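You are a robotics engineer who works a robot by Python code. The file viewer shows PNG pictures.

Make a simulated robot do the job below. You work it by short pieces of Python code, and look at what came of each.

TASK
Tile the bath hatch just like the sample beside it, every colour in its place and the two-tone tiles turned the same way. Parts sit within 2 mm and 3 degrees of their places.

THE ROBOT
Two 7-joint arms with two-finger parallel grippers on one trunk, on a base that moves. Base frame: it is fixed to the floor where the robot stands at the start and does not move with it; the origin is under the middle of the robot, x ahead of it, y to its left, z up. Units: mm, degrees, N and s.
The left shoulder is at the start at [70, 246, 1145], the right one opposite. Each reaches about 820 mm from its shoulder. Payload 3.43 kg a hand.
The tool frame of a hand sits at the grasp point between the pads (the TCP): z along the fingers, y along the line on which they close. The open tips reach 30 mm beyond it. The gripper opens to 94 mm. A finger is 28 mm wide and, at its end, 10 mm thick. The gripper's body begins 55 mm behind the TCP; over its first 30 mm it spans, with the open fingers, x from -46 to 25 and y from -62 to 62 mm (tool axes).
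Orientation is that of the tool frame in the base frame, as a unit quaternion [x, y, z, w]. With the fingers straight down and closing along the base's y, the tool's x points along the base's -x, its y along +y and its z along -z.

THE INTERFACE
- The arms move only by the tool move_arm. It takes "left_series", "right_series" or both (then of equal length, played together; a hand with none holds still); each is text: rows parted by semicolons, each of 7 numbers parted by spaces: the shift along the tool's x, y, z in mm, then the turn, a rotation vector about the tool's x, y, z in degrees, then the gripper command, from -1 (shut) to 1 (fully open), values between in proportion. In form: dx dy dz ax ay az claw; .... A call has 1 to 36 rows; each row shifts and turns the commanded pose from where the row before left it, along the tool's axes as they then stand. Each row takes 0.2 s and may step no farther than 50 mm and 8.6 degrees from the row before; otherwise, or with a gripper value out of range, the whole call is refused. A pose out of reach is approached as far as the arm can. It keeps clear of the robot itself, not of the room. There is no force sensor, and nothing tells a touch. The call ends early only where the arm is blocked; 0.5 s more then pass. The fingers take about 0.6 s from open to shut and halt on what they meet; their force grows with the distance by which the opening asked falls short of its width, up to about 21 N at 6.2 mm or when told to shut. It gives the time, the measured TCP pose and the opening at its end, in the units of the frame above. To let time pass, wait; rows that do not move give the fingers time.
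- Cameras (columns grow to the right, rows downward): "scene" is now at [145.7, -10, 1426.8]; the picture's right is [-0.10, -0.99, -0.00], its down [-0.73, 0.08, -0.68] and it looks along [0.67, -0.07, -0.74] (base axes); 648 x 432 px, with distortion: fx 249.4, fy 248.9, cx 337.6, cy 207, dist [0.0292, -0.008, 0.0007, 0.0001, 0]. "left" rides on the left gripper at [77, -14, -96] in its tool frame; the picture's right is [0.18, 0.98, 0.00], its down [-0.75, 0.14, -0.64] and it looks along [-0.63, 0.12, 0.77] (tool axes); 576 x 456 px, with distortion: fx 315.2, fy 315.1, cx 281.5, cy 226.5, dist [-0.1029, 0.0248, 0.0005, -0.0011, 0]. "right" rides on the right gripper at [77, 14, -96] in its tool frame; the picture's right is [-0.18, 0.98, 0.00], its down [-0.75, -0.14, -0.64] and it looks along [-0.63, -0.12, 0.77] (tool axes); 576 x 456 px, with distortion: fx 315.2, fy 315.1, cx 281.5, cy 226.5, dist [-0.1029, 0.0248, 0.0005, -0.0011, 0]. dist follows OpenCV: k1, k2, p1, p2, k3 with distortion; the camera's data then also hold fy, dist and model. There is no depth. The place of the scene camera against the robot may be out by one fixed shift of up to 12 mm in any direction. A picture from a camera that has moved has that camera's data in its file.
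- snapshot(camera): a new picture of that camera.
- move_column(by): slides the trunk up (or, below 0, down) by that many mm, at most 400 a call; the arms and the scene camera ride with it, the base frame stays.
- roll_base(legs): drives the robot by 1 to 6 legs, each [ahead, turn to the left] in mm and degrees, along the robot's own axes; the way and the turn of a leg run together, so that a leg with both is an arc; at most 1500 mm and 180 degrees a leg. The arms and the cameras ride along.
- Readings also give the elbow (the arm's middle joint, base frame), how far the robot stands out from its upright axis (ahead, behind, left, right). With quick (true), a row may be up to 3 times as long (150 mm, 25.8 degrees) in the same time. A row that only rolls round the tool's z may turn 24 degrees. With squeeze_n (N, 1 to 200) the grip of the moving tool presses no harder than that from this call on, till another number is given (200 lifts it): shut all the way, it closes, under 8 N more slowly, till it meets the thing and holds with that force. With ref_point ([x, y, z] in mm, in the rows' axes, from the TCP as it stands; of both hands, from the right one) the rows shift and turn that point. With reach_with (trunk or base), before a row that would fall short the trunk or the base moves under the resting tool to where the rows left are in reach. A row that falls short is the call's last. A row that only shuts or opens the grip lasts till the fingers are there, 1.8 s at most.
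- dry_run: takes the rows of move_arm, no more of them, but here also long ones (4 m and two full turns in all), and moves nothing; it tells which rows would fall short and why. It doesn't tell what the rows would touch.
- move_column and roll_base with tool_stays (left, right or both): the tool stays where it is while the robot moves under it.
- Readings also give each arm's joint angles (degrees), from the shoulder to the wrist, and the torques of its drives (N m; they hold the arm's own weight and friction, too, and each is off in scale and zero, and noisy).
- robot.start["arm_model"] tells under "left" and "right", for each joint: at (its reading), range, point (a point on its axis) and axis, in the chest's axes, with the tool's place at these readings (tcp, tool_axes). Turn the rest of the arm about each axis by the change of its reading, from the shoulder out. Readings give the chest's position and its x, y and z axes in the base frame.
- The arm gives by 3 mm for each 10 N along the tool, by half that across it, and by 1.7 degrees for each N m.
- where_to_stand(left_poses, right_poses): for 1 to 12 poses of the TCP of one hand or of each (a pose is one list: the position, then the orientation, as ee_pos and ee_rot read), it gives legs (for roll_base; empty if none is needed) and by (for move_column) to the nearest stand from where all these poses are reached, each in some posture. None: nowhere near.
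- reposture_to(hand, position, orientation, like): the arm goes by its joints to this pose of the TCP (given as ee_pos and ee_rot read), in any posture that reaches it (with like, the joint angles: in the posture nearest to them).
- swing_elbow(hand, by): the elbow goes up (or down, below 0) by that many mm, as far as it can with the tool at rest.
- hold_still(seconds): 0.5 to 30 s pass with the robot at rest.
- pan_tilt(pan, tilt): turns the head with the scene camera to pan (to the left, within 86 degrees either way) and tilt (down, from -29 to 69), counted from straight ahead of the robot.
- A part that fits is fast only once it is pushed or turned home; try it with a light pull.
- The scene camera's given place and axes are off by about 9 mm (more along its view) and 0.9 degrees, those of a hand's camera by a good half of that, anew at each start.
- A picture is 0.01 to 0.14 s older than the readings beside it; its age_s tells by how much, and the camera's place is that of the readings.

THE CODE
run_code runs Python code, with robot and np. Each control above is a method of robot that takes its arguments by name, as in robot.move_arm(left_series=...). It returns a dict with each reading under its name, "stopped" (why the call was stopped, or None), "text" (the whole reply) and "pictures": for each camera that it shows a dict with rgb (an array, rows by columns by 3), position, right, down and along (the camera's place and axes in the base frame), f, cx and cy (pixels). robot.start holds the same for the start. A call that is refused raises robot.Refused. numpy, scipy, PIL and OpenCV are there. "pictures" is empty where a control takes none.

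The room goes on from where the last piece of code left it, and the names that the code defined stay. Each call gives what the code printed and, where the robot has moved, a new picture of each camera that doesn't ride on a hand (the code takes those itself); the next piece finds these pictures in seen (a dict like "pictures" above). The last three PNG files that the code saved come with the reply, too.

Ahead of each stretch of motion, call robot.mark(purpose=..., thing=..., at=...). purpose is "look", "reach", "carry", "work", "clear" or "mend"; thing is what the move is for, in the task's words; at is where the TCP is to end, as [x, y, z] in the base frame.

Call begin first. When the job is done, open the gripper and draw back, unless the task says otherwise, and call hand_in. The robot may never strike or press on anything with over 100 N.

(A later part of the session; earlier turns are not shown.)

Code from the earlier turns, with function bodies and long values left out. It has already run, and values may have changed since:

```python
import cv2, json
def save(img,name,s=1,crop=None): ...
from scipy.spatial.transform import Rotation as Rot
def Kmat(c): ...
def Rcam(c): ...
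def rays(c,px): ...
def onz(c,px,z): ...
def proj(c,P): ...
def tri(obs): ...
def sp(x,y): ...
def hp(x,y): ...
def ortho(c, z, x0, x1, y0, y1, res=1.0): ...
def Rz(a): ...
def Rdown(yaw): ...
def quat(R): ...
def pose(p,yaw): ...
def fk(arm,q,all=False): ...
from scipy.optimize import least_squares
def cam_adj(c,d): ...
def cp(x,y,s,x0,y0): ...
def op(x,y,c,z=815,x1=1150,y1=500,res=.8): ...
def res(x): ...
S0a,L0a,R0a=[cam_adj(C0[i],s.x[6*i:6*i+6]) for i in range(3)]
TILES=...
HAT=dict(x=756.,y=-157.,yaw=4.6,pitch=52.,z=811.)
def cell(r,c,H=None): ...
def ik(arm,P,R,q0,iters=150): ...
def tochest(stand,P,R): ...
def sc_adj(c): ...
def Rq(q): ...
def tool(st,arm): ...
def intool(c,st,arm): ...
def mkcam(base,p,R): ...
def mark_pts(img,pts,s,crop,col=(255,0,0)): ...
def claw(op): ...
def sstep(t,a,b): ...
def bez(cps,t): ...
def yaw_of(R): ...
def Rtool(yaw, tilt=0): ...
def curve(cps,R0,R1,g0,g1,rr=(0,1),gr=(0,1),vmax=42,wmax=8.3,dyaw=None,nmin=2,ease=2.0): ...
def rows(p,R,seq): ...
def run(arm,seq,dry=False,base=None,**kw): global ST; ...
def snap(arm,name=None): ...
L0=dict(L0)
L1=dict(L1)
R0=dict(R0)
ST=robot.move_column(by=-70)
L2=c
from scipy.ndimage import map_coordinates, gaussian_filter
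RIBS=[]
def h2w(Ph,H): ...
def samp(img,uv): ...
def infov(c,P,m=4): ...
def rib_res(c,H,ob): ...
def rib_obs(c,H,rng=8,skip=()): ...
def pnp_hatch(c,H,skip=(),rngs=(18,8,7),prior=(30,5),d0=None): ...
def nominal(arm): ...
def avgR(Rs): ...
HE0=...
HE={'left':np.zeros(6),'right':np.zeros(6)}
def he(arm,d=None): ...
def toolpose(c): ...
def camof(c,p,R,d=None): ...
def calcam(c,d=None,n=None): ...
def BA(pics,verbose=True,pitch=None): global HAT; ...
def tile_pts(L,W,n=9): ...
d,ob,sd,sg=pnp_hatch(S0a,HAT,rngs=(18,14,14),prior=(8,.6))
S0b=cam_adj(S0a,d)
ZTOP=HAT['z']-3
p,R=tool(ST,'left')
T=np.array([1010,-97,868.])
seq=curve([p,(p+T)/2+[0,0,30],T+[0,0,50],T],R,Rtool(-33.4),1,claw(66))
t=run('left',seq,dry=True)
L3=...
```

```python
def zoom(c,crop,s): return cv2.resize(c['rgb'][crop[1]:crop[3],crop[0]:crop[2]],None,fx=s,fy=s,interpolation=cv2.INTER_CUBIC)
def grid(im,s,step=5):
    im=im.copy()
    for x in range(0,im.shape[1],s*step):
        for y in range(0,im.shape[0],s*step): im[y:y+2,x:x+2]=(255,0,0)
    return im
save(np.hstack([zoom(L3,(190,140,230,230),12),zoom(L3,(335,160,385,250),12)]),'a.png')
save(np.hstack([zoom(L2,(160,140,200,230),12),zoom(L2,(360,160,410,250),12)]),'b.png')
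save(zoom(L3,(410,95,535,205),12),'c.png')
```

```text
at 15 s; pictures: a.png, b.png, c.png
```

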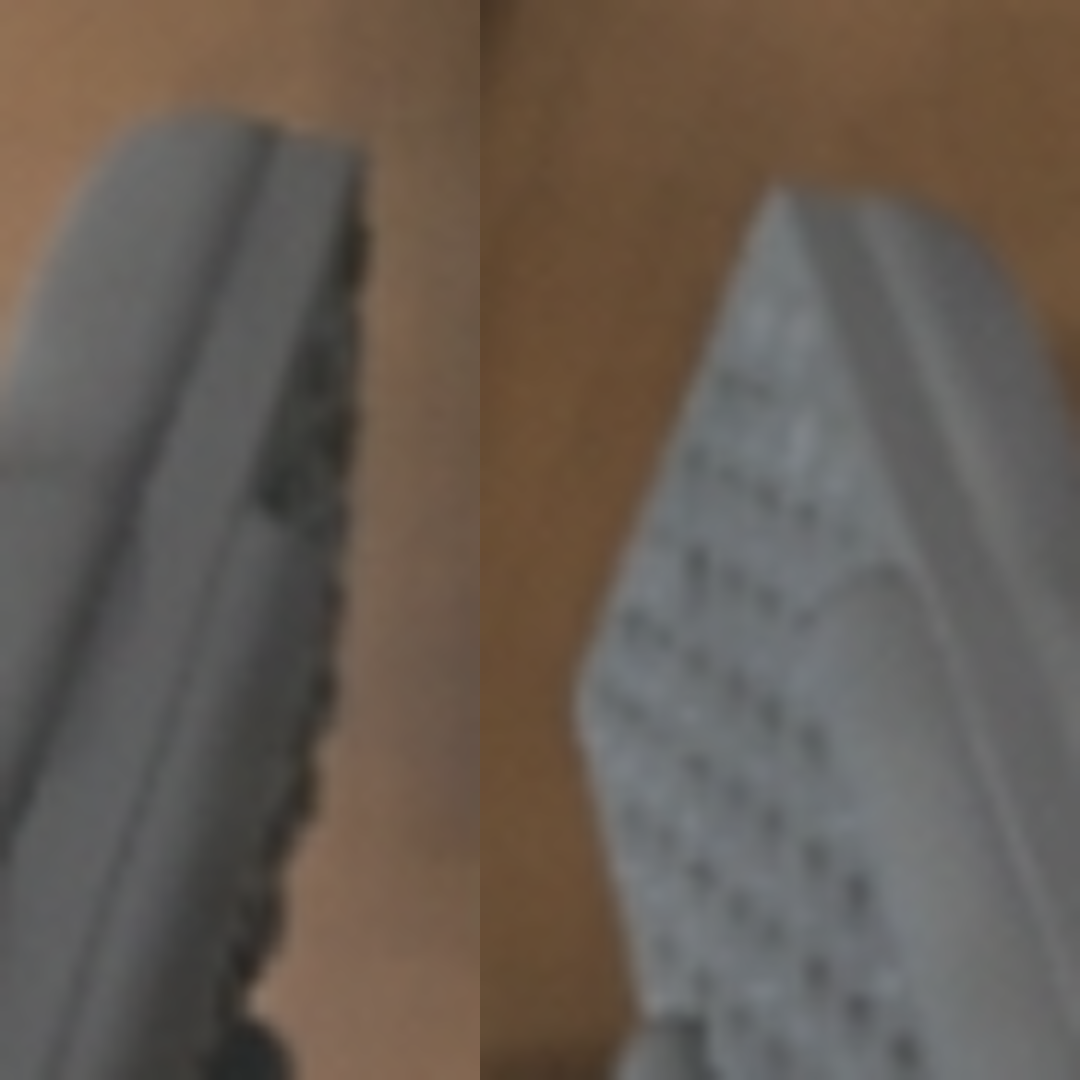

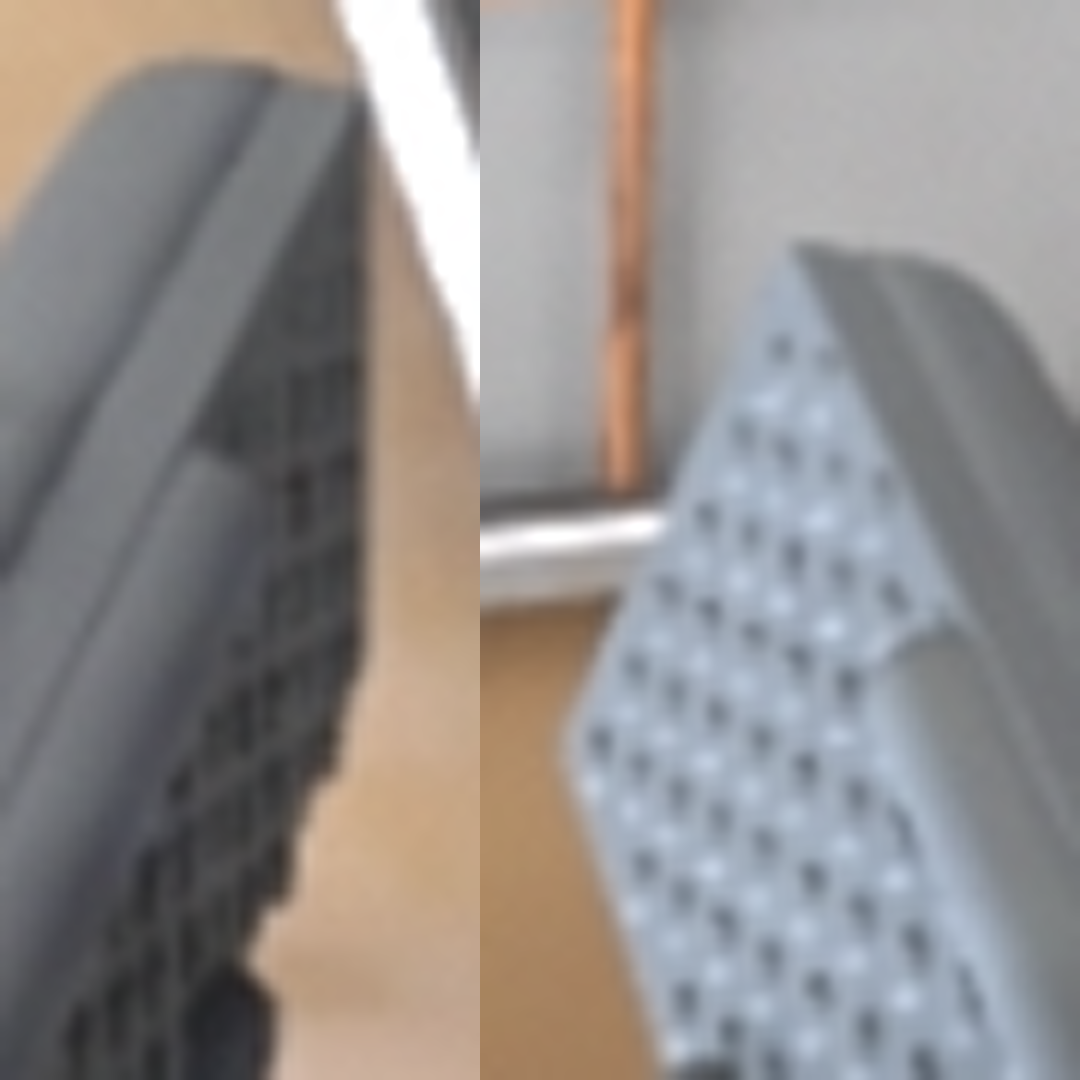

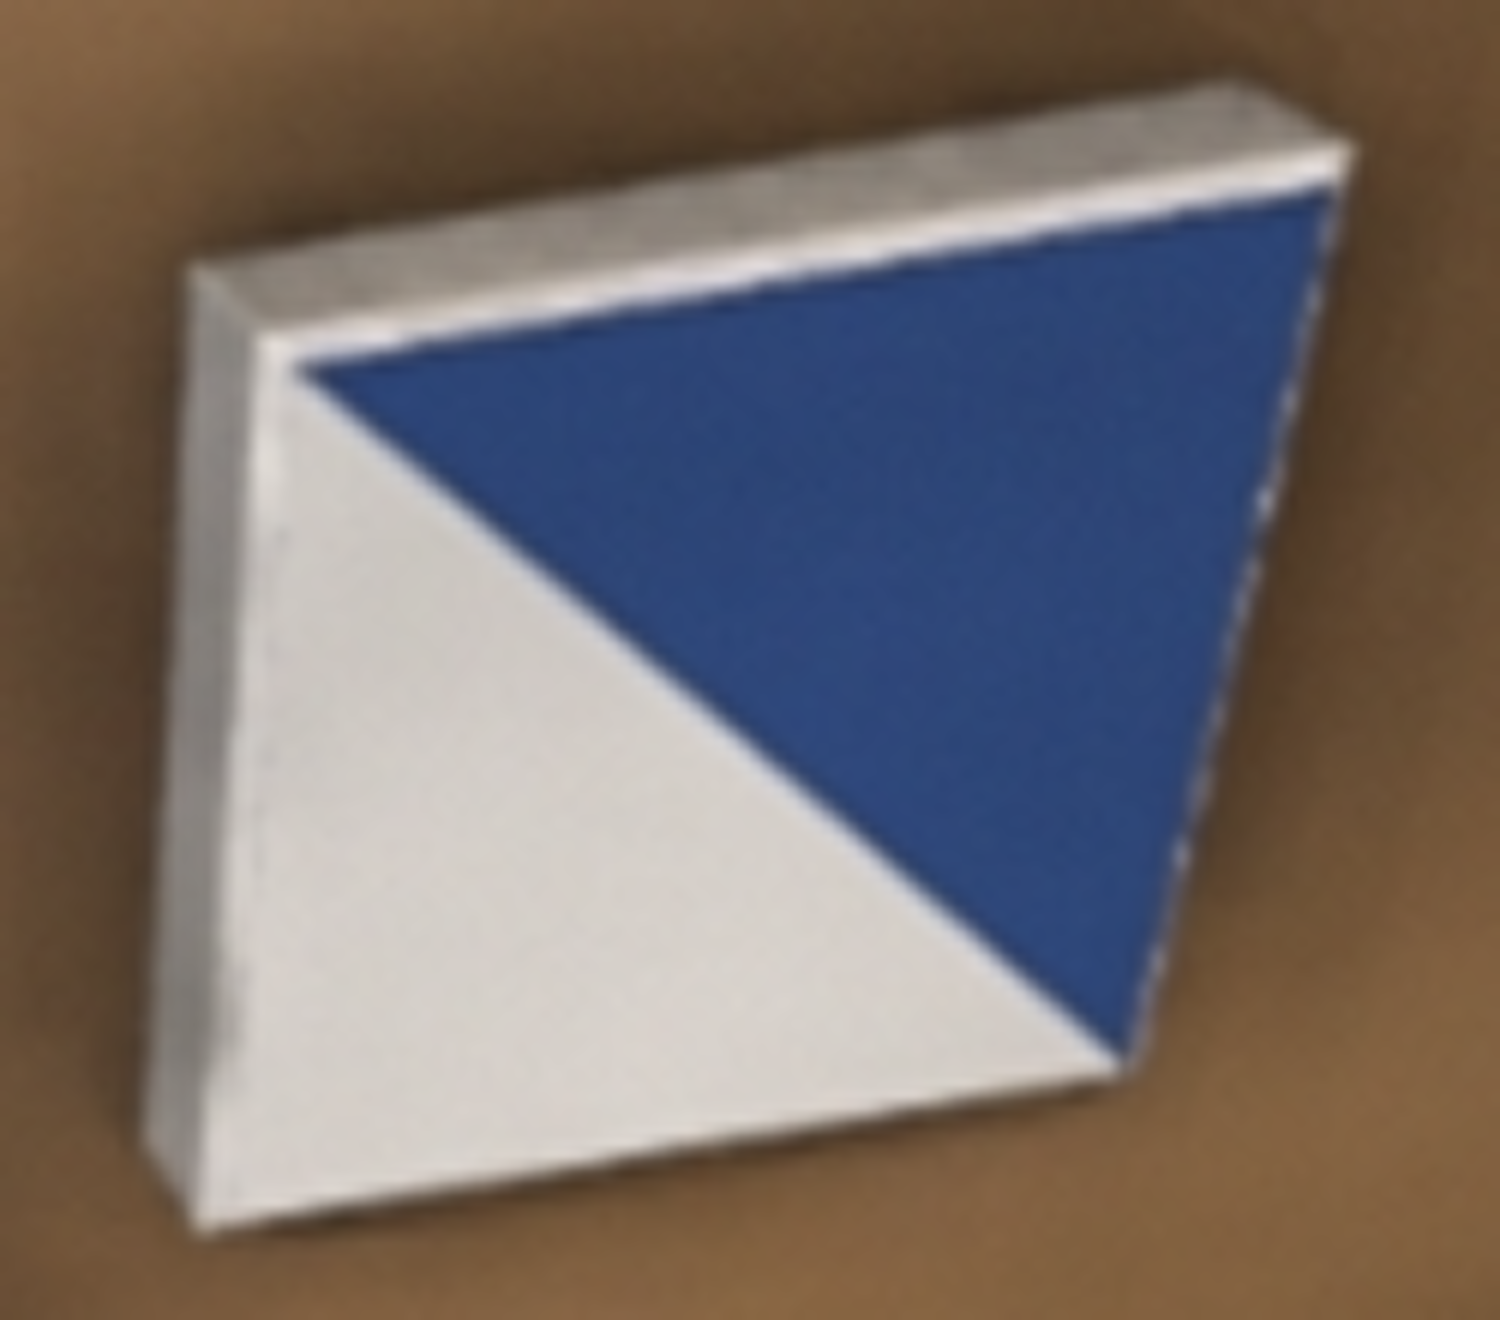

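```python
def toolcam(c,d=None): return mkcam(c,*he(c['arm'],d))
fo=[(66.3,-1,1,cp(366,148,12,190,140)),(66.3,1,1,cp(295,183,12,335,160)),(66.3,1,-1,cp(93,700,12,335,160)),
    (94.2,-1,1,cp(366,92,12,160,140)),(94.2,1,1,cp(315,240,12,360,160)),(94.2,1,-1,cp(83,745,12,360,160)),(94.2,-1,-1,cp(362,665,12,160,140))]
def f(x):
    ct=toolcam(L3)
    return np.concatenate([proj(ct,[x[0]+e*x[3],x[1]+s_*(w/2+x[4]),x[2]])[0]-uv for w,s_,e,uv in fo])
s_=least_squares(f,[0,0,30,12,0]); print('tip x,y,z,halfwidth,extra',s_.x.round(2),s_.fun.round(2),np.sqrt(np.diag(np.linalg.inv(s_.jac.T@s_.jac)))*.3)
c3=calcam(L3)
top=[cp(*a,12,410,95) for a in ((258,340),(1357,147),(1138,1075),(198,1237))]
bot=[cp(*a,12,410,95) for a in ((192,265),(1240,78),(143,1145))]
for z in (810,812,814):
    P=onz(c3,top,z); print(z,np.linalg.norm(P-np.roll(P,1,0),axis=1).round(2),P.mean(0).round(1))
    for Pt,b in zip(P[[0,1,3]],bot):
        zz=np.arange(z-15,z,.05); e=np.linalg.norm(proj(c3,np.c_[np.tile(Pt[:2],(len(zz),1)),zz])-b,axis=1); print('  thick',round(z-zz[e.argmin()],2),e.min().round(2))
    P=onz(c3,[hp(498,91),hp(699,128),hp(611,453),hp(464,434)],z); print(' G2',np.linalg.norm(P-np.roll(P,1,0),axis=1).round(2),P.mean(0).round(1))
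c2=calcam(L2,None,L2['n'])
print('T2 corner',tri([(c3,top[1]),(c2,hp(999,581))]))
print('W6 corner',tri([(c3,hp(92,584)),(calcam(L0),hp(76,568))]))
save(zoom(L3,(220,30,360,240),6),'a.png')
save(zoom(L2,(460,270,576,335),10),'b.png')
```

```text
tip x,y,z,halfwidth,extra [-7.23  3.22 36.68 13.62  0.6 ] [ 0.11 -0.34 -0.07  0.34  0.06  0.11  0.01 -0.42 -0.26  0.39  0.11  0.12
  0.01 -0.13] [0.71423949 0.14848359 1.12764675 0.13273191 0.35699441]
810 [47.69 47.65 47.63 47.72] [1.0495e+03 9.0000e-01 8.1000e+02]
  thick 8.4 0.45
  thick 8.85 0.06
  thick 8.35 0.12
 G2 [97.64 45.99 97.62 46.73] [1007.8  -95.7  810. ]
812 [47.07 47.03 47.01 47.1 ] [1.0481e+03 1.0000e-01 8.1200e+02]
  thick 8.25 0.46
  thick 8.7 0.06
  thick 8.25 0.12
 G2 [96.37 45.4  96.36 46.13] [1006.9  -95.3  812. ]
814 [46.45 46.41 46.4  46.48] [ 1.0466e+03 -8.0000e-01  8.1400e+02]
  thick 8.15 0.45
  thick 8.6 0.06
  thick 8.15 0.12
 G2 [95.11 44.8  95.1  45.52] [1006.   -94.9  814. ]
T2 corner (array([1027.52613101,   26.27158162,  814.46318004]), [np.float64(0.38641984964501036), np.float64(0.386419849644711)])
W6 corner (array([1037.70979732, -306.60372304,  818.12904866]), [np.float64(1.597653717321582), np.float64(1.5976537173213743)])
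at 15 s; pictures: a.png, b.png
```

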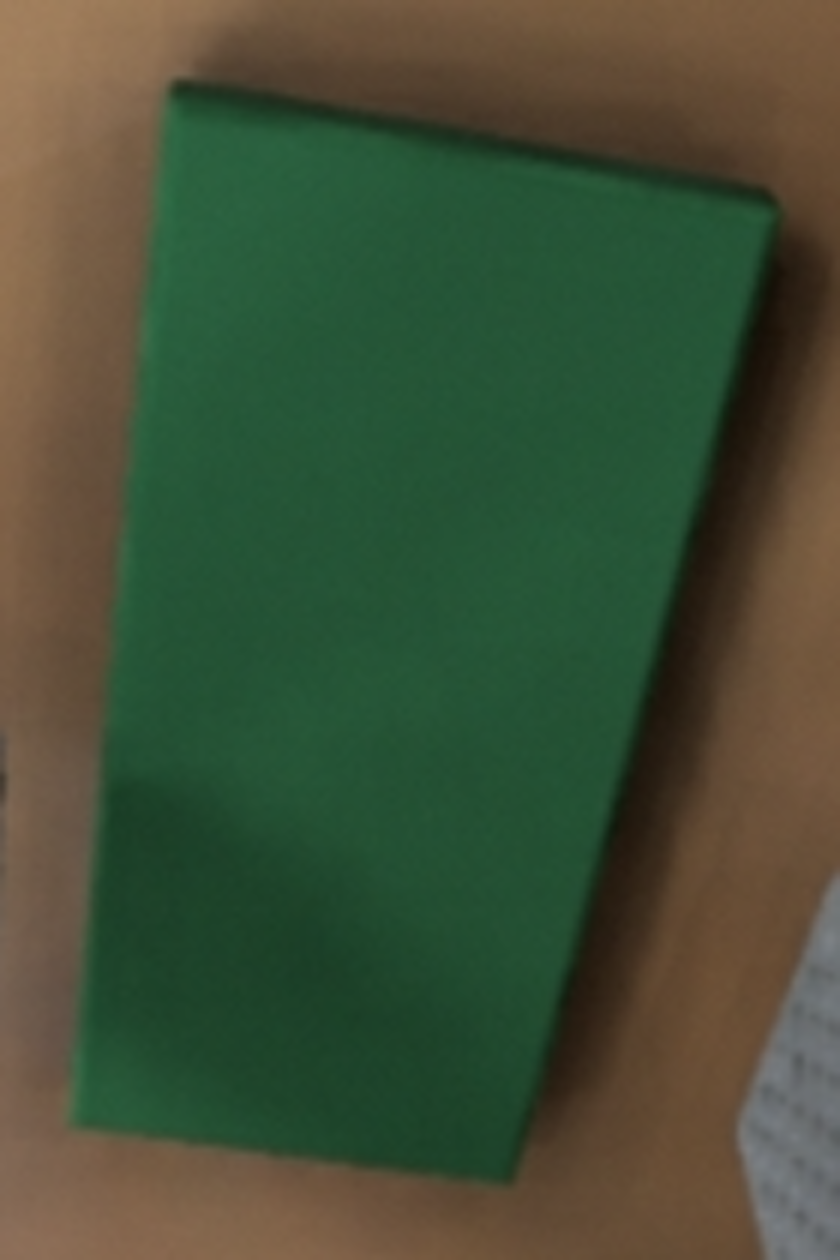

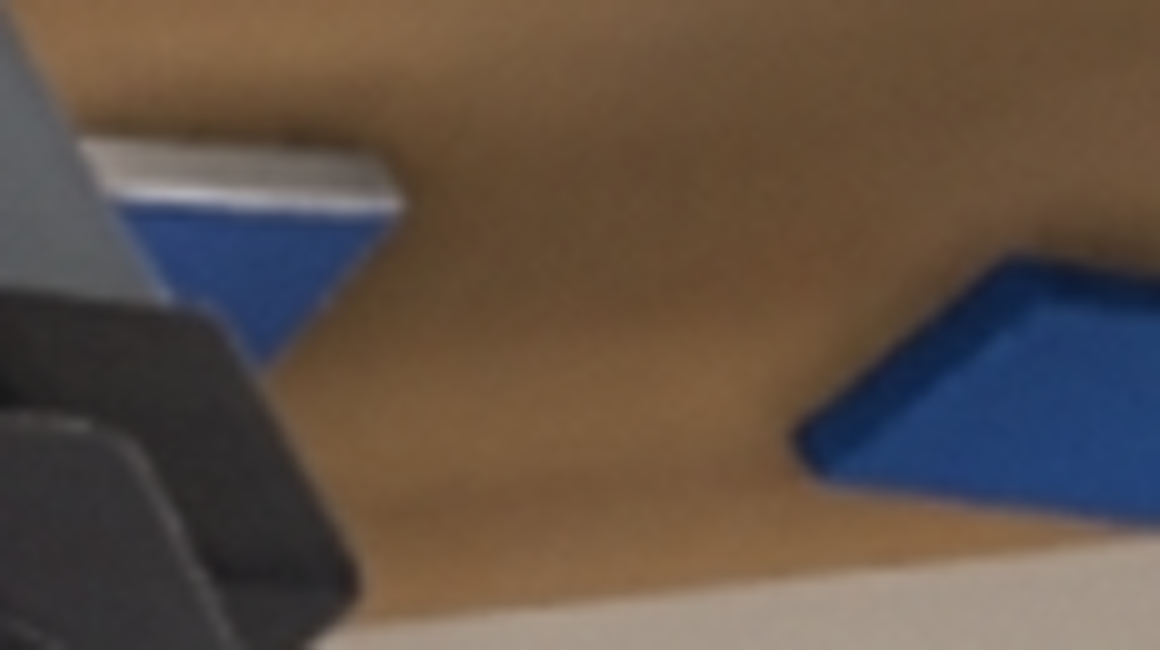

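```python
FO={'left':fo,'right':[]}
def BA(pics,verbose=True,pitch=None,extra=None):
    global HAT,FING
    def un(x): return dict(x=x[0],y=x[1],z=x[2],yaw=x[3],pitch=pitch or x[4]),{'left':x[5:11],'right':x[11:17]}
    def f(x):
        H,h=un(x); o=[x[5:8]/6,x[8:11]/.35,x[11:14]/6,x[14:17]/.35,[(x[4]-50)/5,(x[17]-13.6)/.5,(x[18]-.4)/.6]]
        for arm in FO:
            ct=mkcam(L0,*he(arm,h[arm]))
            for w,s_,e,uv in FO[arm]: o.append((proj(ct,[e*x[17],s_*(w/2+x[18]),30])[0]-uv)/.3)
        for i,c in enumerate(pics):
            n=x[19+6*i:25+6*i]; o+=[n[:3]/.7,n[3:]/.1,rib_res(calcam(c,h[c['arm']],n),H,c['ob'])/.2]
        return np.concatenate(o)
    x=np.r_[[HAT[k] for k in ('x','y','z','yaw','pitch')],HE['left'],HE['right'],13.6,.4,np.zeros(6*len(pics))]
    s_=least_squares(f,x); x=s_.x; HAT,h=un(x); HE.update({k:v.copy() for k,v in h.items()}); FING=x[17:19]
    sg=np.sqrt(np.diag(np.linalg.inv(s_.jac.T@s_.jac)))
    for i,c in enumerate(pics): c['n']=x[19+6*i:25+6*i]
    if verbose:
        print({k:round(float(v),2) for k,v in HAT.items()},sg[:5].round(2)); print('HE',x[5:19].round(2),'+-',sg[5:19].round(2))
        for c in pics: print(c.get('name'),c['n'].round(2))
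BA([L0,L2])
def gripmask(c,w=None):
    arm=c['arm']; w=w or c['st'][arm+'_opening']; ct=toolcam(c); m=np.zeros(c['rgb'].shape[:2],np.uint8)
    for s_ in (1,-1):
        for (y0,y1,z0,z1) in ((-.5,11,5,30.3),(-3,17,-58,10)):
            P=[[x,s_*(w/2+y),z] for x in (-14.5,14.5) for y in (y0,y1) for z in (z0,z1)]
            cv2.fillConvexPoly(m,cv2.convexHull(proj(ct,P).round().astype(np.int32)),1)
    poly=[(40,345),(60,255),(120,255),(122,268),(450,300),(490,300),(510,385),(576,456),(0,456)]
    if arm=='right': poly=[(575-x,y-3) for x,y in poly]
    cv2.fillPoly(m,[np.array(poly,np.int32)],1)
    return cv2.dilate(m,np.ones((5,5),np.uint8))
def tile_frame(x):
    # x,y,z,yaw,pitch,roll
    return np.array(x[:3]),Rz(x[3])@Rot.from_rotvec(np.radians([x[5],x[4],0])).as_matrix()
def edge_obs(c,x,L,W,rng,mask,thr=6):
    p,R=tile_frame(x); pts,nr=tile_pts(L,W); offs=np.arange(-rng,rng+.01,.1); img=c['rgb'].astype(float); out=[]
    for a,n in zip(pts,nr):
        t=np.cross([0,0,1],n)
        P=np.array([(a+offs[:,None]*n+t*e)@R.T+p for e in (-1.5,-.75,0,.75,1.5)])
        if not infov(c,P[2,[0,-1]],2).all(): continue
        uv=proj(c,P.reshape(-1,3)).reshape(5,-1,2); iu=uv[2].round().astype(int)
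        if mask is not None and mask[iu[:,1],iu[:,0]].any(): continue
        v=samp(img,uv).mean(0); pxs=np.linalg.norm(uv[2,-1]-uv[2,0])/(2*rng)  # px per mm
        v=gaussian_filter(v,(.5/pxs/.1,0),mode='nearest'); g=np.linalg.norm(np.gradient(v,axis=0),axis=1)/(.1*pxs)
        pk=[i for i in range(2,len(g)-2) if g[i]>=g[i-1] and g[i]>g[i+1] and g[i]>max(thr,.45*g.max())]
        if not pk: continue
        i=pk[0]; lo=i; hi=i
        while lo>0 and g[lo-1]>.7*g[i] and g[lo-1]<=g[lo]: lo-=1
        while hi<len(g)-1 and g[hi+1]>.7*g[i] and g[hi+1]<=g[hi]: hi+=1
        w=g[lo:hi+1]-.7*g[i]; m=(w*offs[lo:hi+1]).sum()/w.sum()
        out.append((a/[L/2,W/2,1],n,proj(c,(a+m*n)@R.T+p)[0],g[i]))
    return out
def edge_res(c,x,L,W,ob):
    p,R=tile_frame(x); a=np.array([o[0] for o in ob])*[L/2,W/2,1]; n=np.array([o[1] for o in ob]); uv=np.array([o[2] for o in ob])
    A=proj(c,a@R.T+p); B=proj(c,(a+np.cross([0,0,1],n))@R.T+p); t=B-A; t/=np.linalg.norm(t,axis=1,keepdims=True)
    return (uv-A)[:,0]*t[:,1]-(uv-A)[:,1]*t[:,0]
def fit_tile(c,x0,L,W,sig,mask=None,rngs=(7,3,2.5),x_init=None):
    # sig: prior sigmas of x,y,z,yaw,pitch,roll,L,W
    z0=np.r_[x0,L,W].astype(float); z=z0.copy(); sig=np.array(sig,float)
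    if x_init is not None: z[:6]=x_init
    for rng in rngs:
        ob=edge_obs(c,z[:6],z[6],z[7],rng,mask)
        f=lambda z:edge_res(c,z[:6],z[6],z[7],ob)
        rho=lambda r:np.sign(r)*np.sqrt(2*(np.sqrt(1+(r/.25)**2)-1))
        s_=least_squares(lambda z:np.r_[rho(f(z)),(z-z0)/sig],z); z=s_.x
    return z,ob,f(z)
def overlay(c,tiles=(),ob=(),crop=(180,20,400,270),s=5,hatch=None):
    im=zoom(c,crop,s); tf=lambda uv:((np.array(uv)-crop[:2]+.5)*s-.5)
    for z in tiles:
        p,R=tile_frame(z[:6]); L,W=z[6:8]; cs=np.array([[L,W,0],[L,-W,0],[-L,-W,0],[-L,W,0],[L,W,0]])/2
        P=np.vstack([np.linspace(cs[i],cs[i+1],10) for i in range(4)])
        cv2.polylines(im,[(tf(proj(c,P@R.T+p))*16).round().astype(np.int32)],True,(255,0,255),1,cv2.LINE_AA,4)
    for o in ob: cv2.circle(im,tuple(int(v) for v in tf(o[2]).round()),2,(255,255,0),-1)
    return im
c3=calcam(L3); mk=gripmask(L3)
P=onz(c3,[hp(498,95),hp(699,128),hp(611,453),hp(464,434)],817).mean(0)
zg,obg,r_=fit_tile(c3,[P[0],P[1],817,-33.4,0,0],97.3,47,[10,10,.01,5,.01,.01,3,3],mk); print(zg.round(2),r_.std(),len(obg))
P=onz(c3,top,817).mean(0)
zt,obt,r_=fit_tile(c3,[P[0],P[1],817,-7,0,0],47,47,[10,10,.01,5,.01,.01,3,3],mk,rngs=(4,2.5,2.5)); print(zt.round(2),r_.std(),len(obt))
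save(overlay(c3,[zg,zt],obg+obt,(200,20,540,260),5),'a.png')
im=L3['rgb'].copy(); im[mk>0]=im[mk>0]*.5+[100,0,0]; save(im,'b.png')
```

```text
{'x': 734.15, 'y': -150.55, 'z': 822.82, 'yaw': 4.01, 'pitch': 50.09} [0.92 0.55 1.42 0.09 0.13]
HE [ 7.44 -3.14 -6.1  -0.06 -0.27  0.02  0.    0.    0.   -0.    0.    0.
 13.58  0.41] +- [0.62 0.28 0.94 0.08 0.09 0.06 6.   6.   6.   0.35 0.35 0.35 0.11 0.29]
None [0.4  0.2  0.1  0.06 0.04 0.05]
overhatch [-0.4  -0.2  -0.1  -0.13 -0.    0.01]
[1000.18  -94.97  817.    -32.51    0.      0.     97.51   46.21] 0.3321326134402609 56
[1042.13    1.08  817.    -10.49    0.     -0.     45.5    46.59] 0.6851883034119262 36
at 15 s; pictures: a.png, b.png
```

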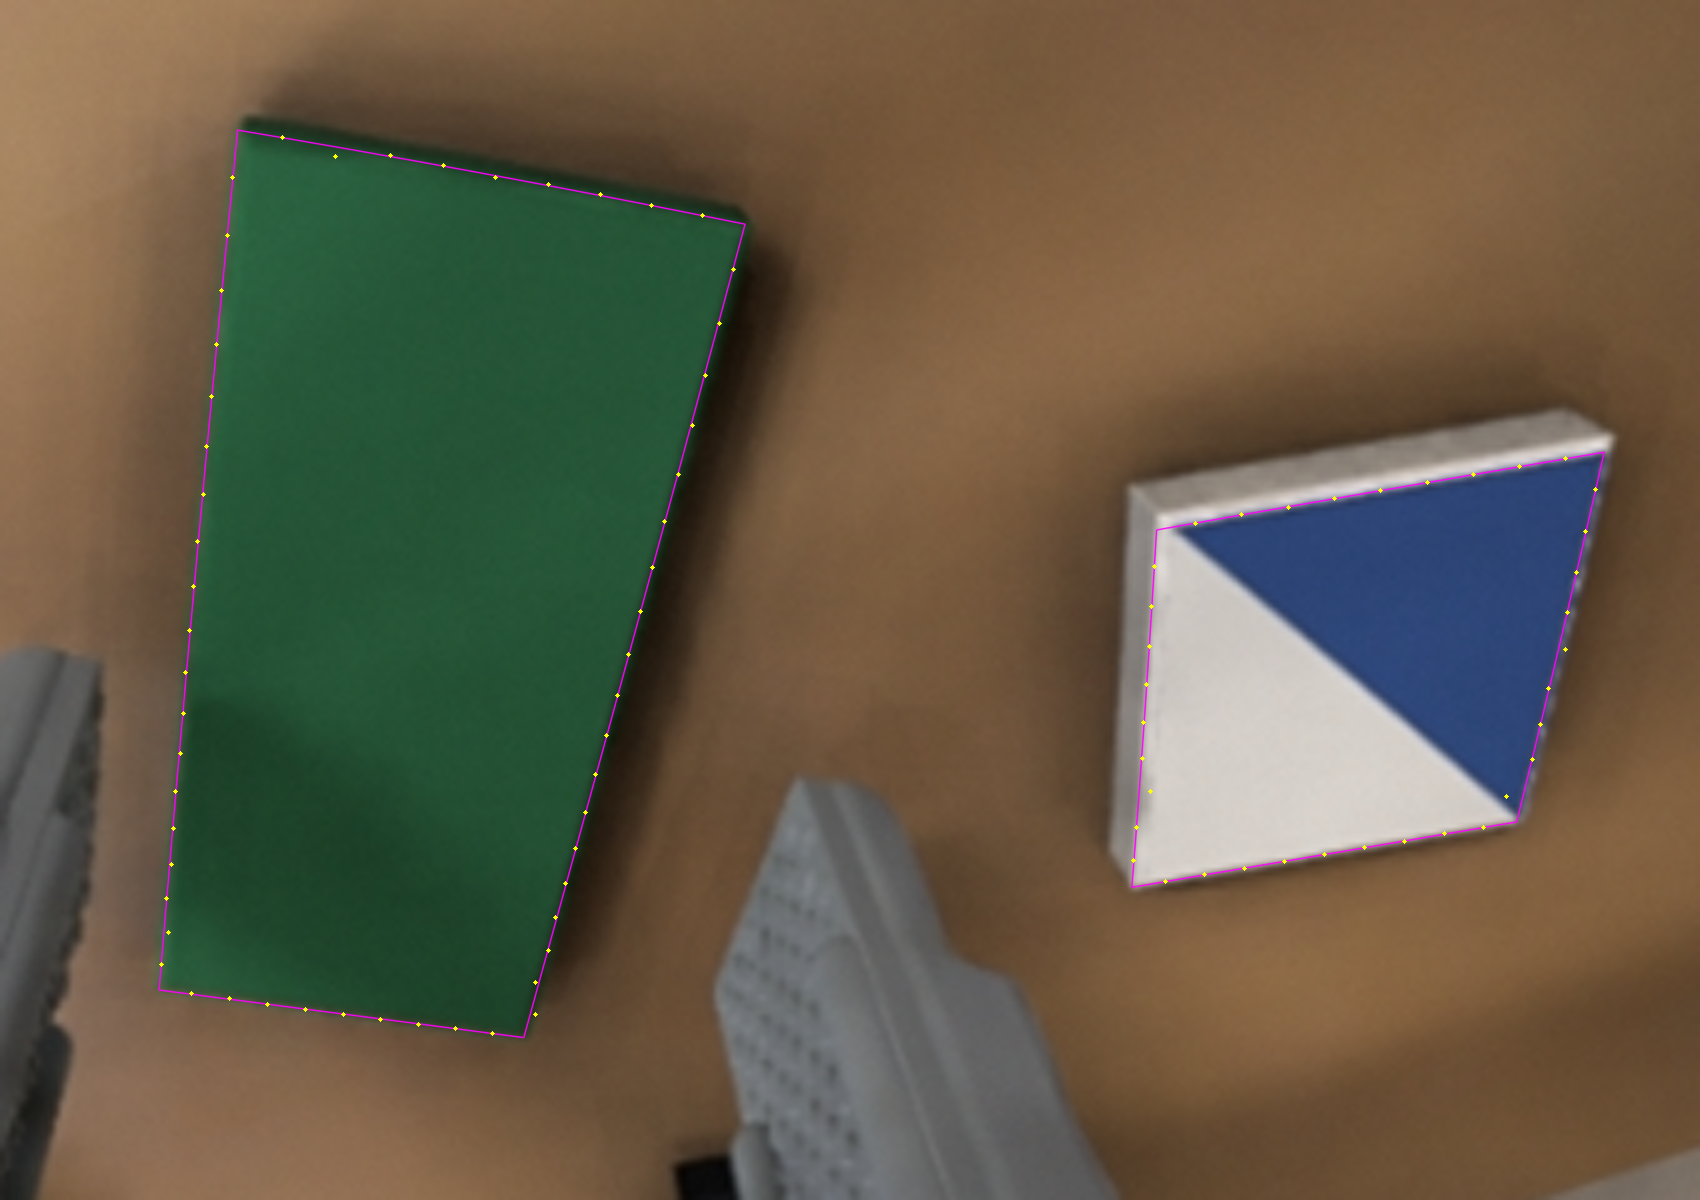

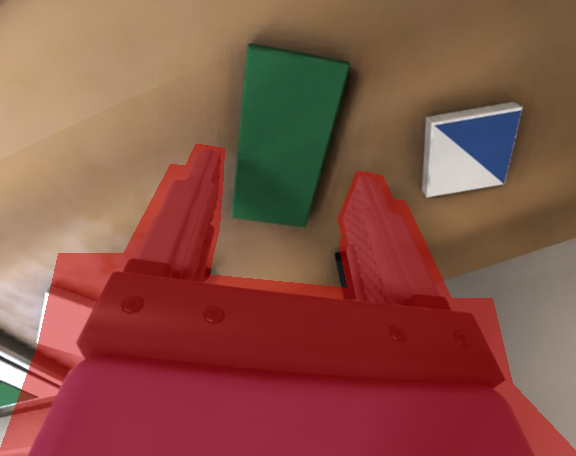

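```python
TL,TW,TH=97.,47.,9.
zg,obg,r_=fit_tile(c3,zg[:6],97,46.5,[10,10,10,5,.01,.01,.01,1],mk,rngs=(2.5,2.5)); print(zg.round(2))
p,R=toolpose(L3); T=np.array([zg[0],zg[1],zg[2]+.8-5+30])
robot.mark(purpose='reach',thing='far green tile',at=T.tolist())
seq=curve([p,[T[0],T[1],p[2]-5],T+[0,0,10],T],R,Rtool(zg[3]),claw(66),claw(60),vmax=16,rr=(0,.7))
run('left',seq,base=(p,R))
L4=snap('left','downG2'); c4=calcam(L4)
z4,ob4,r_=fit_tile(c4,zg[:6],97,46.5,[10,10,10,5,.01,.01,.01,1],gripmask(L4)); print(z4.round(2),r_.std())
p,R=toolpose(L4); print('tile in tool',(R.T@(z4[:3]-p)).round(2),z4[3]-yaw_of(R))
save(overlay(c4,[z4],ob4),'a.png')
```

```text
[999.81 -94.82 817.8  -32.51   0.     0.    97.    45.97]
left 4 rows; at [1000.2  -96.2  845.3] err [ 0.4 -1.4  1.7] [ 0.19 -0.17 -0.01] open 60.5 stopped None q [136.6, 123.4, 65.2, 86.7, -68.3, -130.4, 46.5] t 16.7
[996.95 -99.13 817.84 -33.94   0.     0.    97.    46.52] 0.4355521338736007
tile in tool [ 1.19 -4.47 26.82] -1.4335954300568474
at 17 s; pictures: scene, a.png
```

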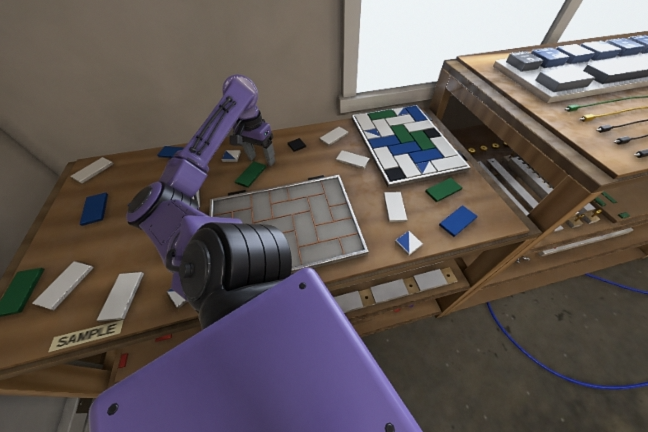

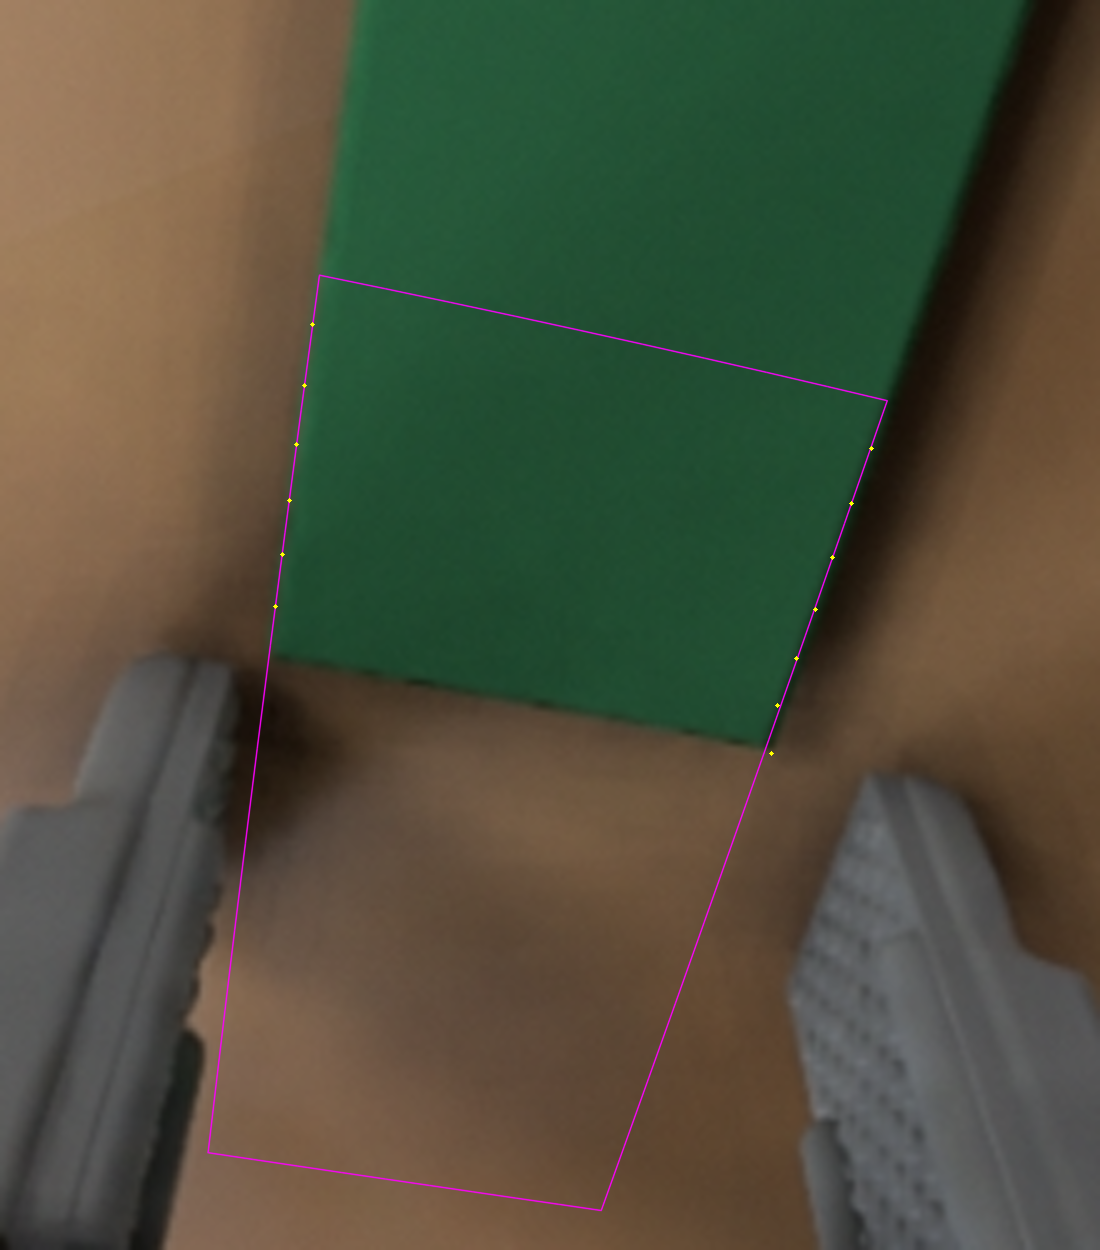

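```python
L5=snap('left','downG2b'); save(L5['rgb'],'l.png',2)
S3=robot.snapshot(camera='scene')['pictures']['scene']
d,ob,sd,sg=pnp_hatch(sc_adj(S3),HAT,rngs=(20,14,14),prior=(10,1)); print(d.round(2),len(ob),sd)
S3b=cam_adj(sc_adj(S3),d)
d,ob,sd,sg=pnp_hatch(S0b,HAT,rngs=(20,14,14),prior=(10,1)); print(d.round(2),len(ob),sd); S0c=cam_adj(S0b,d)
save(ortho(S3b,818,450,1300,-850,550,1.0),'o3.png'); save(ortho(S0c,818,450,1300,-850,550,1.0),'o0.png')
print(np.abs(L5['rgb'].astype(float)-L4['rgb']).mean())
```

```text
[-1.48  2.76  0.13 -0.02  0.25  0.08] 89 0.09285563674882377
[-4.39 -1.08  3.88  0.01  0.11  0.05] 65 0.12021874127383438
10.183895792722547
at 17 s; pictures: l.png, o3.png, o0.png
```

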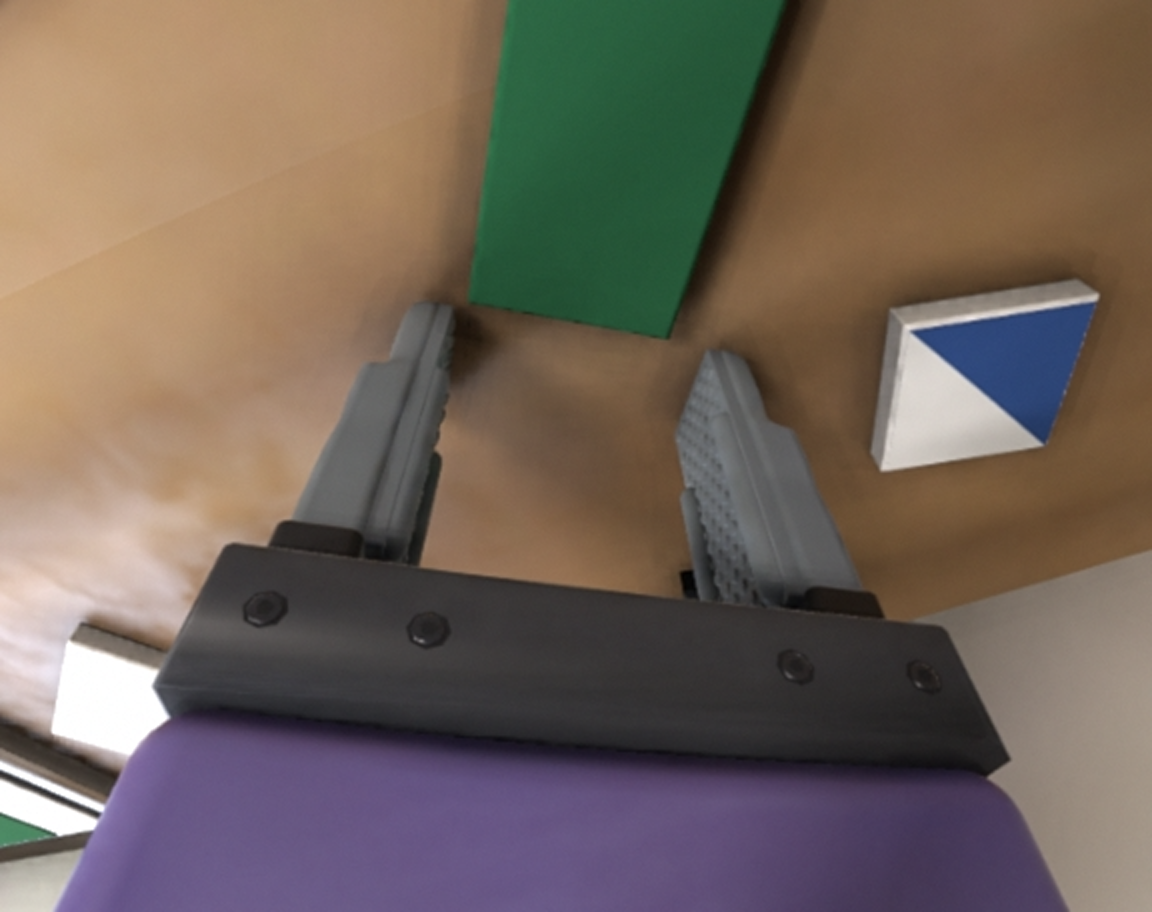

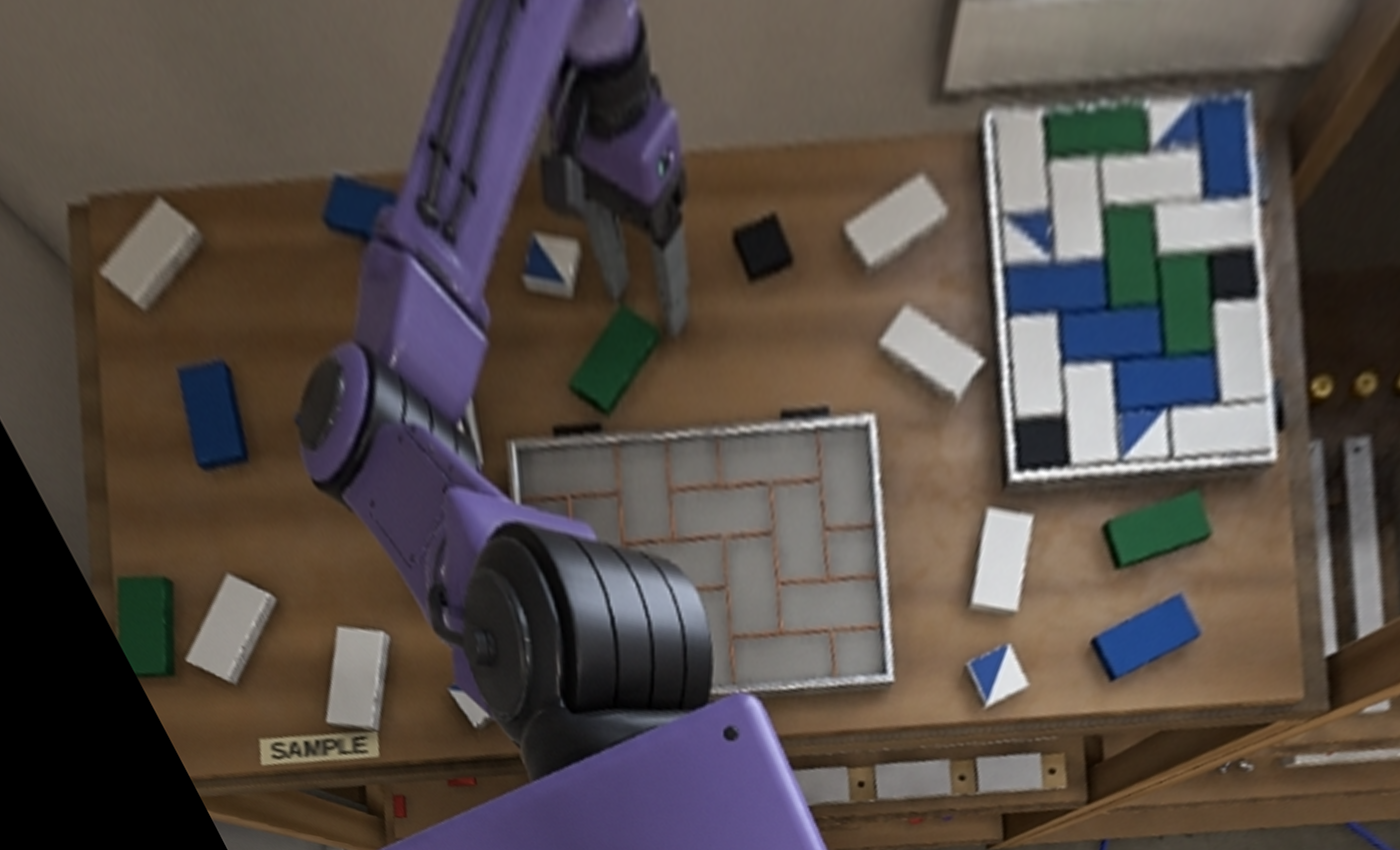

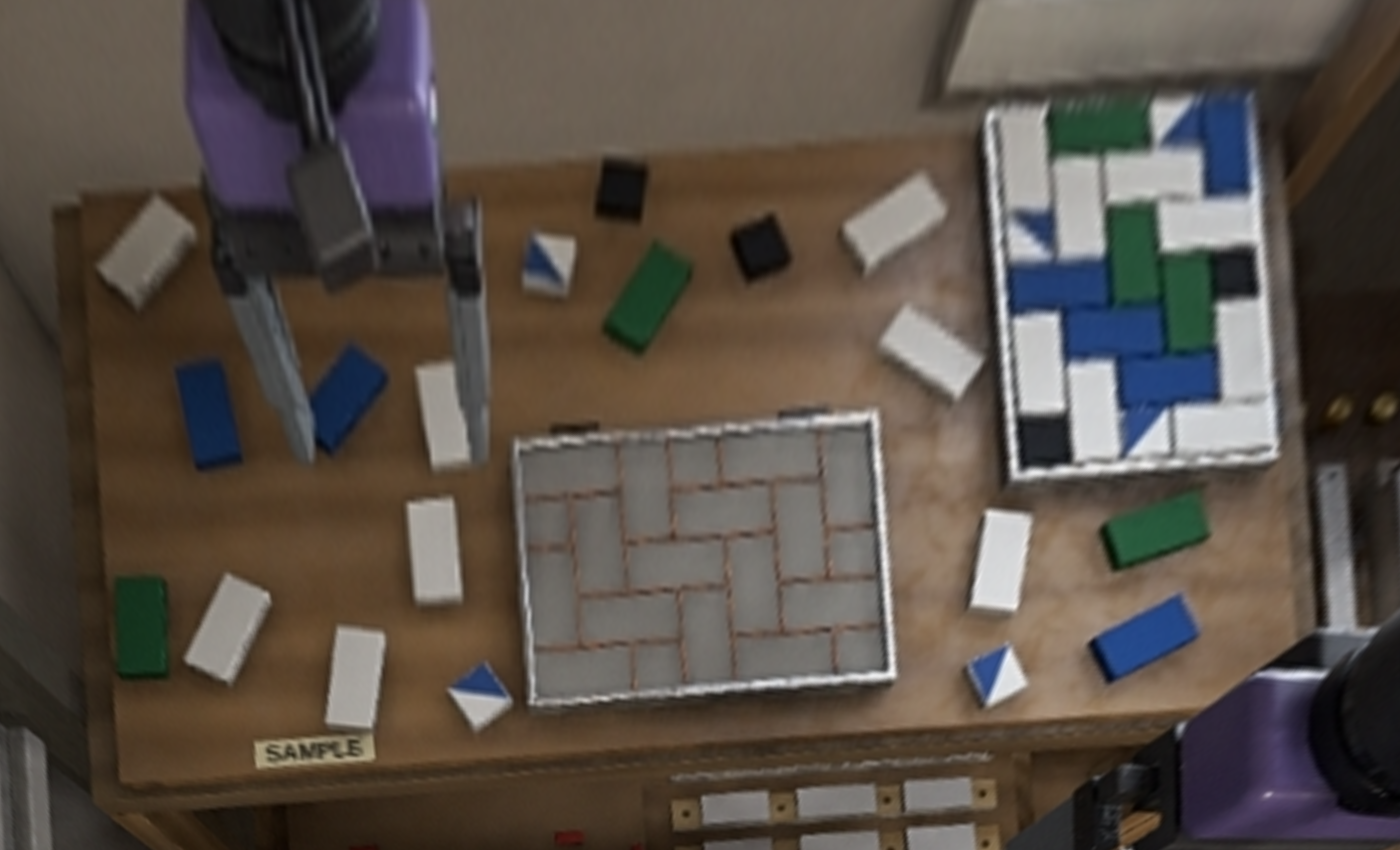

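```python
CH={'G':lambda v:(v[...,1]-v[...,0]),'B':lambda v:(v[...,2]-v[...,0]),'W':lambda v:v[...,2]*1.0,
    'K':lambda v:-v[...,0]*1.0,'Kw':lambda v:100*(v[...,2]-v[...,0])/(v[...,2]+v[...,0]+20)}
SIDE=8.2; BEV=.8
def tile_edges(kind,c,x,L,W,blue=None):
    # returns list of (frac xy, offset mm xyz, normal, channel)
    p,R=tile_frame(x); cam=R.T@(np.array(c['position'])-p); pts,nr=tile_pts(L,W); E=[]
    for a,n in zip(pts,nr):
        vis=(cam-a)@n>0; off=np.zeros(3); ch=kind
        if kind in('G','B','K','Kw') and vis: off[2]=-SIDE
        if kind=='T':
            if n[:2]@blue>0: ch='B'; off=-n*1.0+[0,0,BEV]
            else: ch='W'
            if abs(a[:2]@np.array(blue))<7: continue
        E.append((a/[L/2,W/2,1],off,n,ch))
    if kind=='T':
        b=np.r_[blue,0]/np.sqrt(2); t=np.cross([0,0,1],b)
        for u in np.linspace(-24,24,9): E.append((t*u/[L/2,W/2,1],np.array([0,0,BEV]),-b,'B'))
    return E
def edge_obs(c,x,L,W,rng,mask,kind,blue=None,thr=3):
    p,R=tile_frame(x); offs=np.arange(-rng,rng+.01,.1); img=c['rgb']; out=[]
    imf=[img[...,i].astype(float) for i in range(3)]
    for fr,off,n,ch in tile_edges(kind,c,x,L,W,blue):
        a=fr*[L/2,W/2,1]+off; t=np.cross([0,0,1],n)
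        P=np.array([(a+offs[:,None]*n+t*e)@R.T+p for e in (-1.5,-.75,0,.75,1.5)])
        if not infov(c,P[2,[0,-1]],2).all(): continue
        uv=proj(c,P.reshape(-1,3)).reshape(5,-1,2); iu=uv[2].round().astype(int)
        if mask is not None and mask[iu[:,1],iu[:,0]].any(): continue
        v=np.stack([map_coordinates(im,[uv[...,1],uv[...,0]],order=1,mode='nearest').mean(0) for im in imf],-1)
        pxs=np.linalg.norm(uv[2,-1]-uv[2,0])/(2*rng)
        g=-np.gradient(gaussian_filter(CH[ch](v),.5/pxs/.1,mode='nearest'))/(.1*pxs)
        pk=[i for i in range(2,len(g)-2) if g[i]>=g[i-1] and g[i]>g[i+1] and g[i]>max(thr,(.45 if ch=='W' else .8)*g.max())]
        if not pk: continue
        i=pk[0]; lo=i; hi=i
        while lo>0 and g[lo-1]>.6*g[i] and g[lo-1]<=g[lo]: lo-=1
        while hi<len(g)-1 and g[hi+1]>.6*g[i] and g[hi+1]<=g[hi]: hi+=1
        w=g[lo:hi+1]-.6*g[i]; m=(w*offs[lo:hi+1]).sum()/w.sum()
        out.append((fr,n,proj(c,(a+m*n)@R.T+p)[0],off,g[i]))
    return out
def edge_res(c,x,L,W,ob):
    p,R=tile_frame(x); a=np.array([o[0] for o in ob])*[L/2,W/2,1]+np.array([o[3] for o in ob]); n=np.array([o[1] for o in ob]); uv=np.array([o[2] for o in ob])
    A=proj(c,a@R.T+p); B=proj(c,(a+np.cross([0,0,1],n))@R.T+p); t=B-A; t/=np.linalg.norm(t,axis=1,keepdims=True)
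    return (uv-A)[:,0]*t[:,1]-(uv-A)[:,1]*t[:,0]
def fit_tile(c,kind,x0,L,W,sig,mask=None,rngs=(7,3,2.2),blue=None):
    z0=np.r_[x0,L,W].astype(float); z=z0.copy(); sig=np.array(sig,float)
    for rng in rngs:
        ob=edge_obs(c,z[:6],z[6],z[7],rng,mask,kind,blue)
        if len(ob)<6: return z,ob,np.array([99.])
        f=lambda z:edge_res(c,z[:6],z[6],z[7],ob)
        rho=lambda r:np.sign(r)*np.sqrt(2*(np.sqrt(1+(r/.25)**2)-1))
        s_=least_squares(lambda z:np.r_[rho(f(z)),(z-z0)/sig],z); z=s_.x
    return z,ob,f(z)
def sides(ob):
    o={}
    for b in ob: k=tuple(np.round(b[1][:2],1)); o[k]=o.get(k,0)+1
    return [o.get(k,0) for k in ((1,0),(-1,0),(0,1),(0,-1))]
def rs(r): return round(float(np.median(np.abs(r))*1.48),2)
zg,obg,r_=fit_tile(c3,'G',[1000,-95,818,-32.5,0,0],97,47,[10,10,.01,5,.01,.01,3,3],mk); print(zg.round(2),rs(r_),sides(obg))
zt,obt,r_=fit_tile(c3,'T',[1041,1,818,-10.5,0,0],47,47,[10,10,.01,5,.01,.01,3,3],mk,rngs=(4,2.5,2.2),blue=(-1,1)); print(zt.round(2),rs(r_),sides(obt))
c5=calcam(L5); mk5=gripmask(L5)
zt5,obt5,r_=fit_tile(c5,'T',[1041,1,818,-10.5,0,0],47,47,[10,10,.01,5,.01,.01,3,3],mk5,rngs=(4,2.5,2.2),blue=(-1,1)); print(zt5.round(2),rs(r_),sides(obt5))
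z5,ob5,r_=fit_tile(c5,'G',[942,-63,818,-34,0,0],97,47,[10,10,.01,5,.01,.01,.01,3],mk5); print(z5.round(2),rs(r_),sides(ob5))
save(overlay(c5,[z5,zt5],ob5+obt5,(200,0,560,260),4),'a.png')
for c in (L3,L5): print(toolpose(c)[0].round(2),c['st']['left_ee_pos'])
```

```text
[999.95 -94.76 818.   -32.65  -0.     0.    96.35  46.47] 0.06 [9, 9, 19, 19]
[1040.85    1.23  818.    -10.44   -0.      0.     46.52   47.2 ] 0.05 [8, 8, 8, 8]
[1041.69    1.42  818.    -10.45    0.     -0.     46.9    47.54] 0.07 [8, 8, 8, 8]
[944.13 -63.39 818.   -33.93   0.    -0.    97.    46.9 ] 0.07 [9, 0, 14, 11]
[1009.53  -96.2   867.63] [1009.4, -94.9, 867.6]
[1000.23  -96.08  844.68] [1000.2, -96.2, 845.3]
at 17 s; pictures: a.png
```

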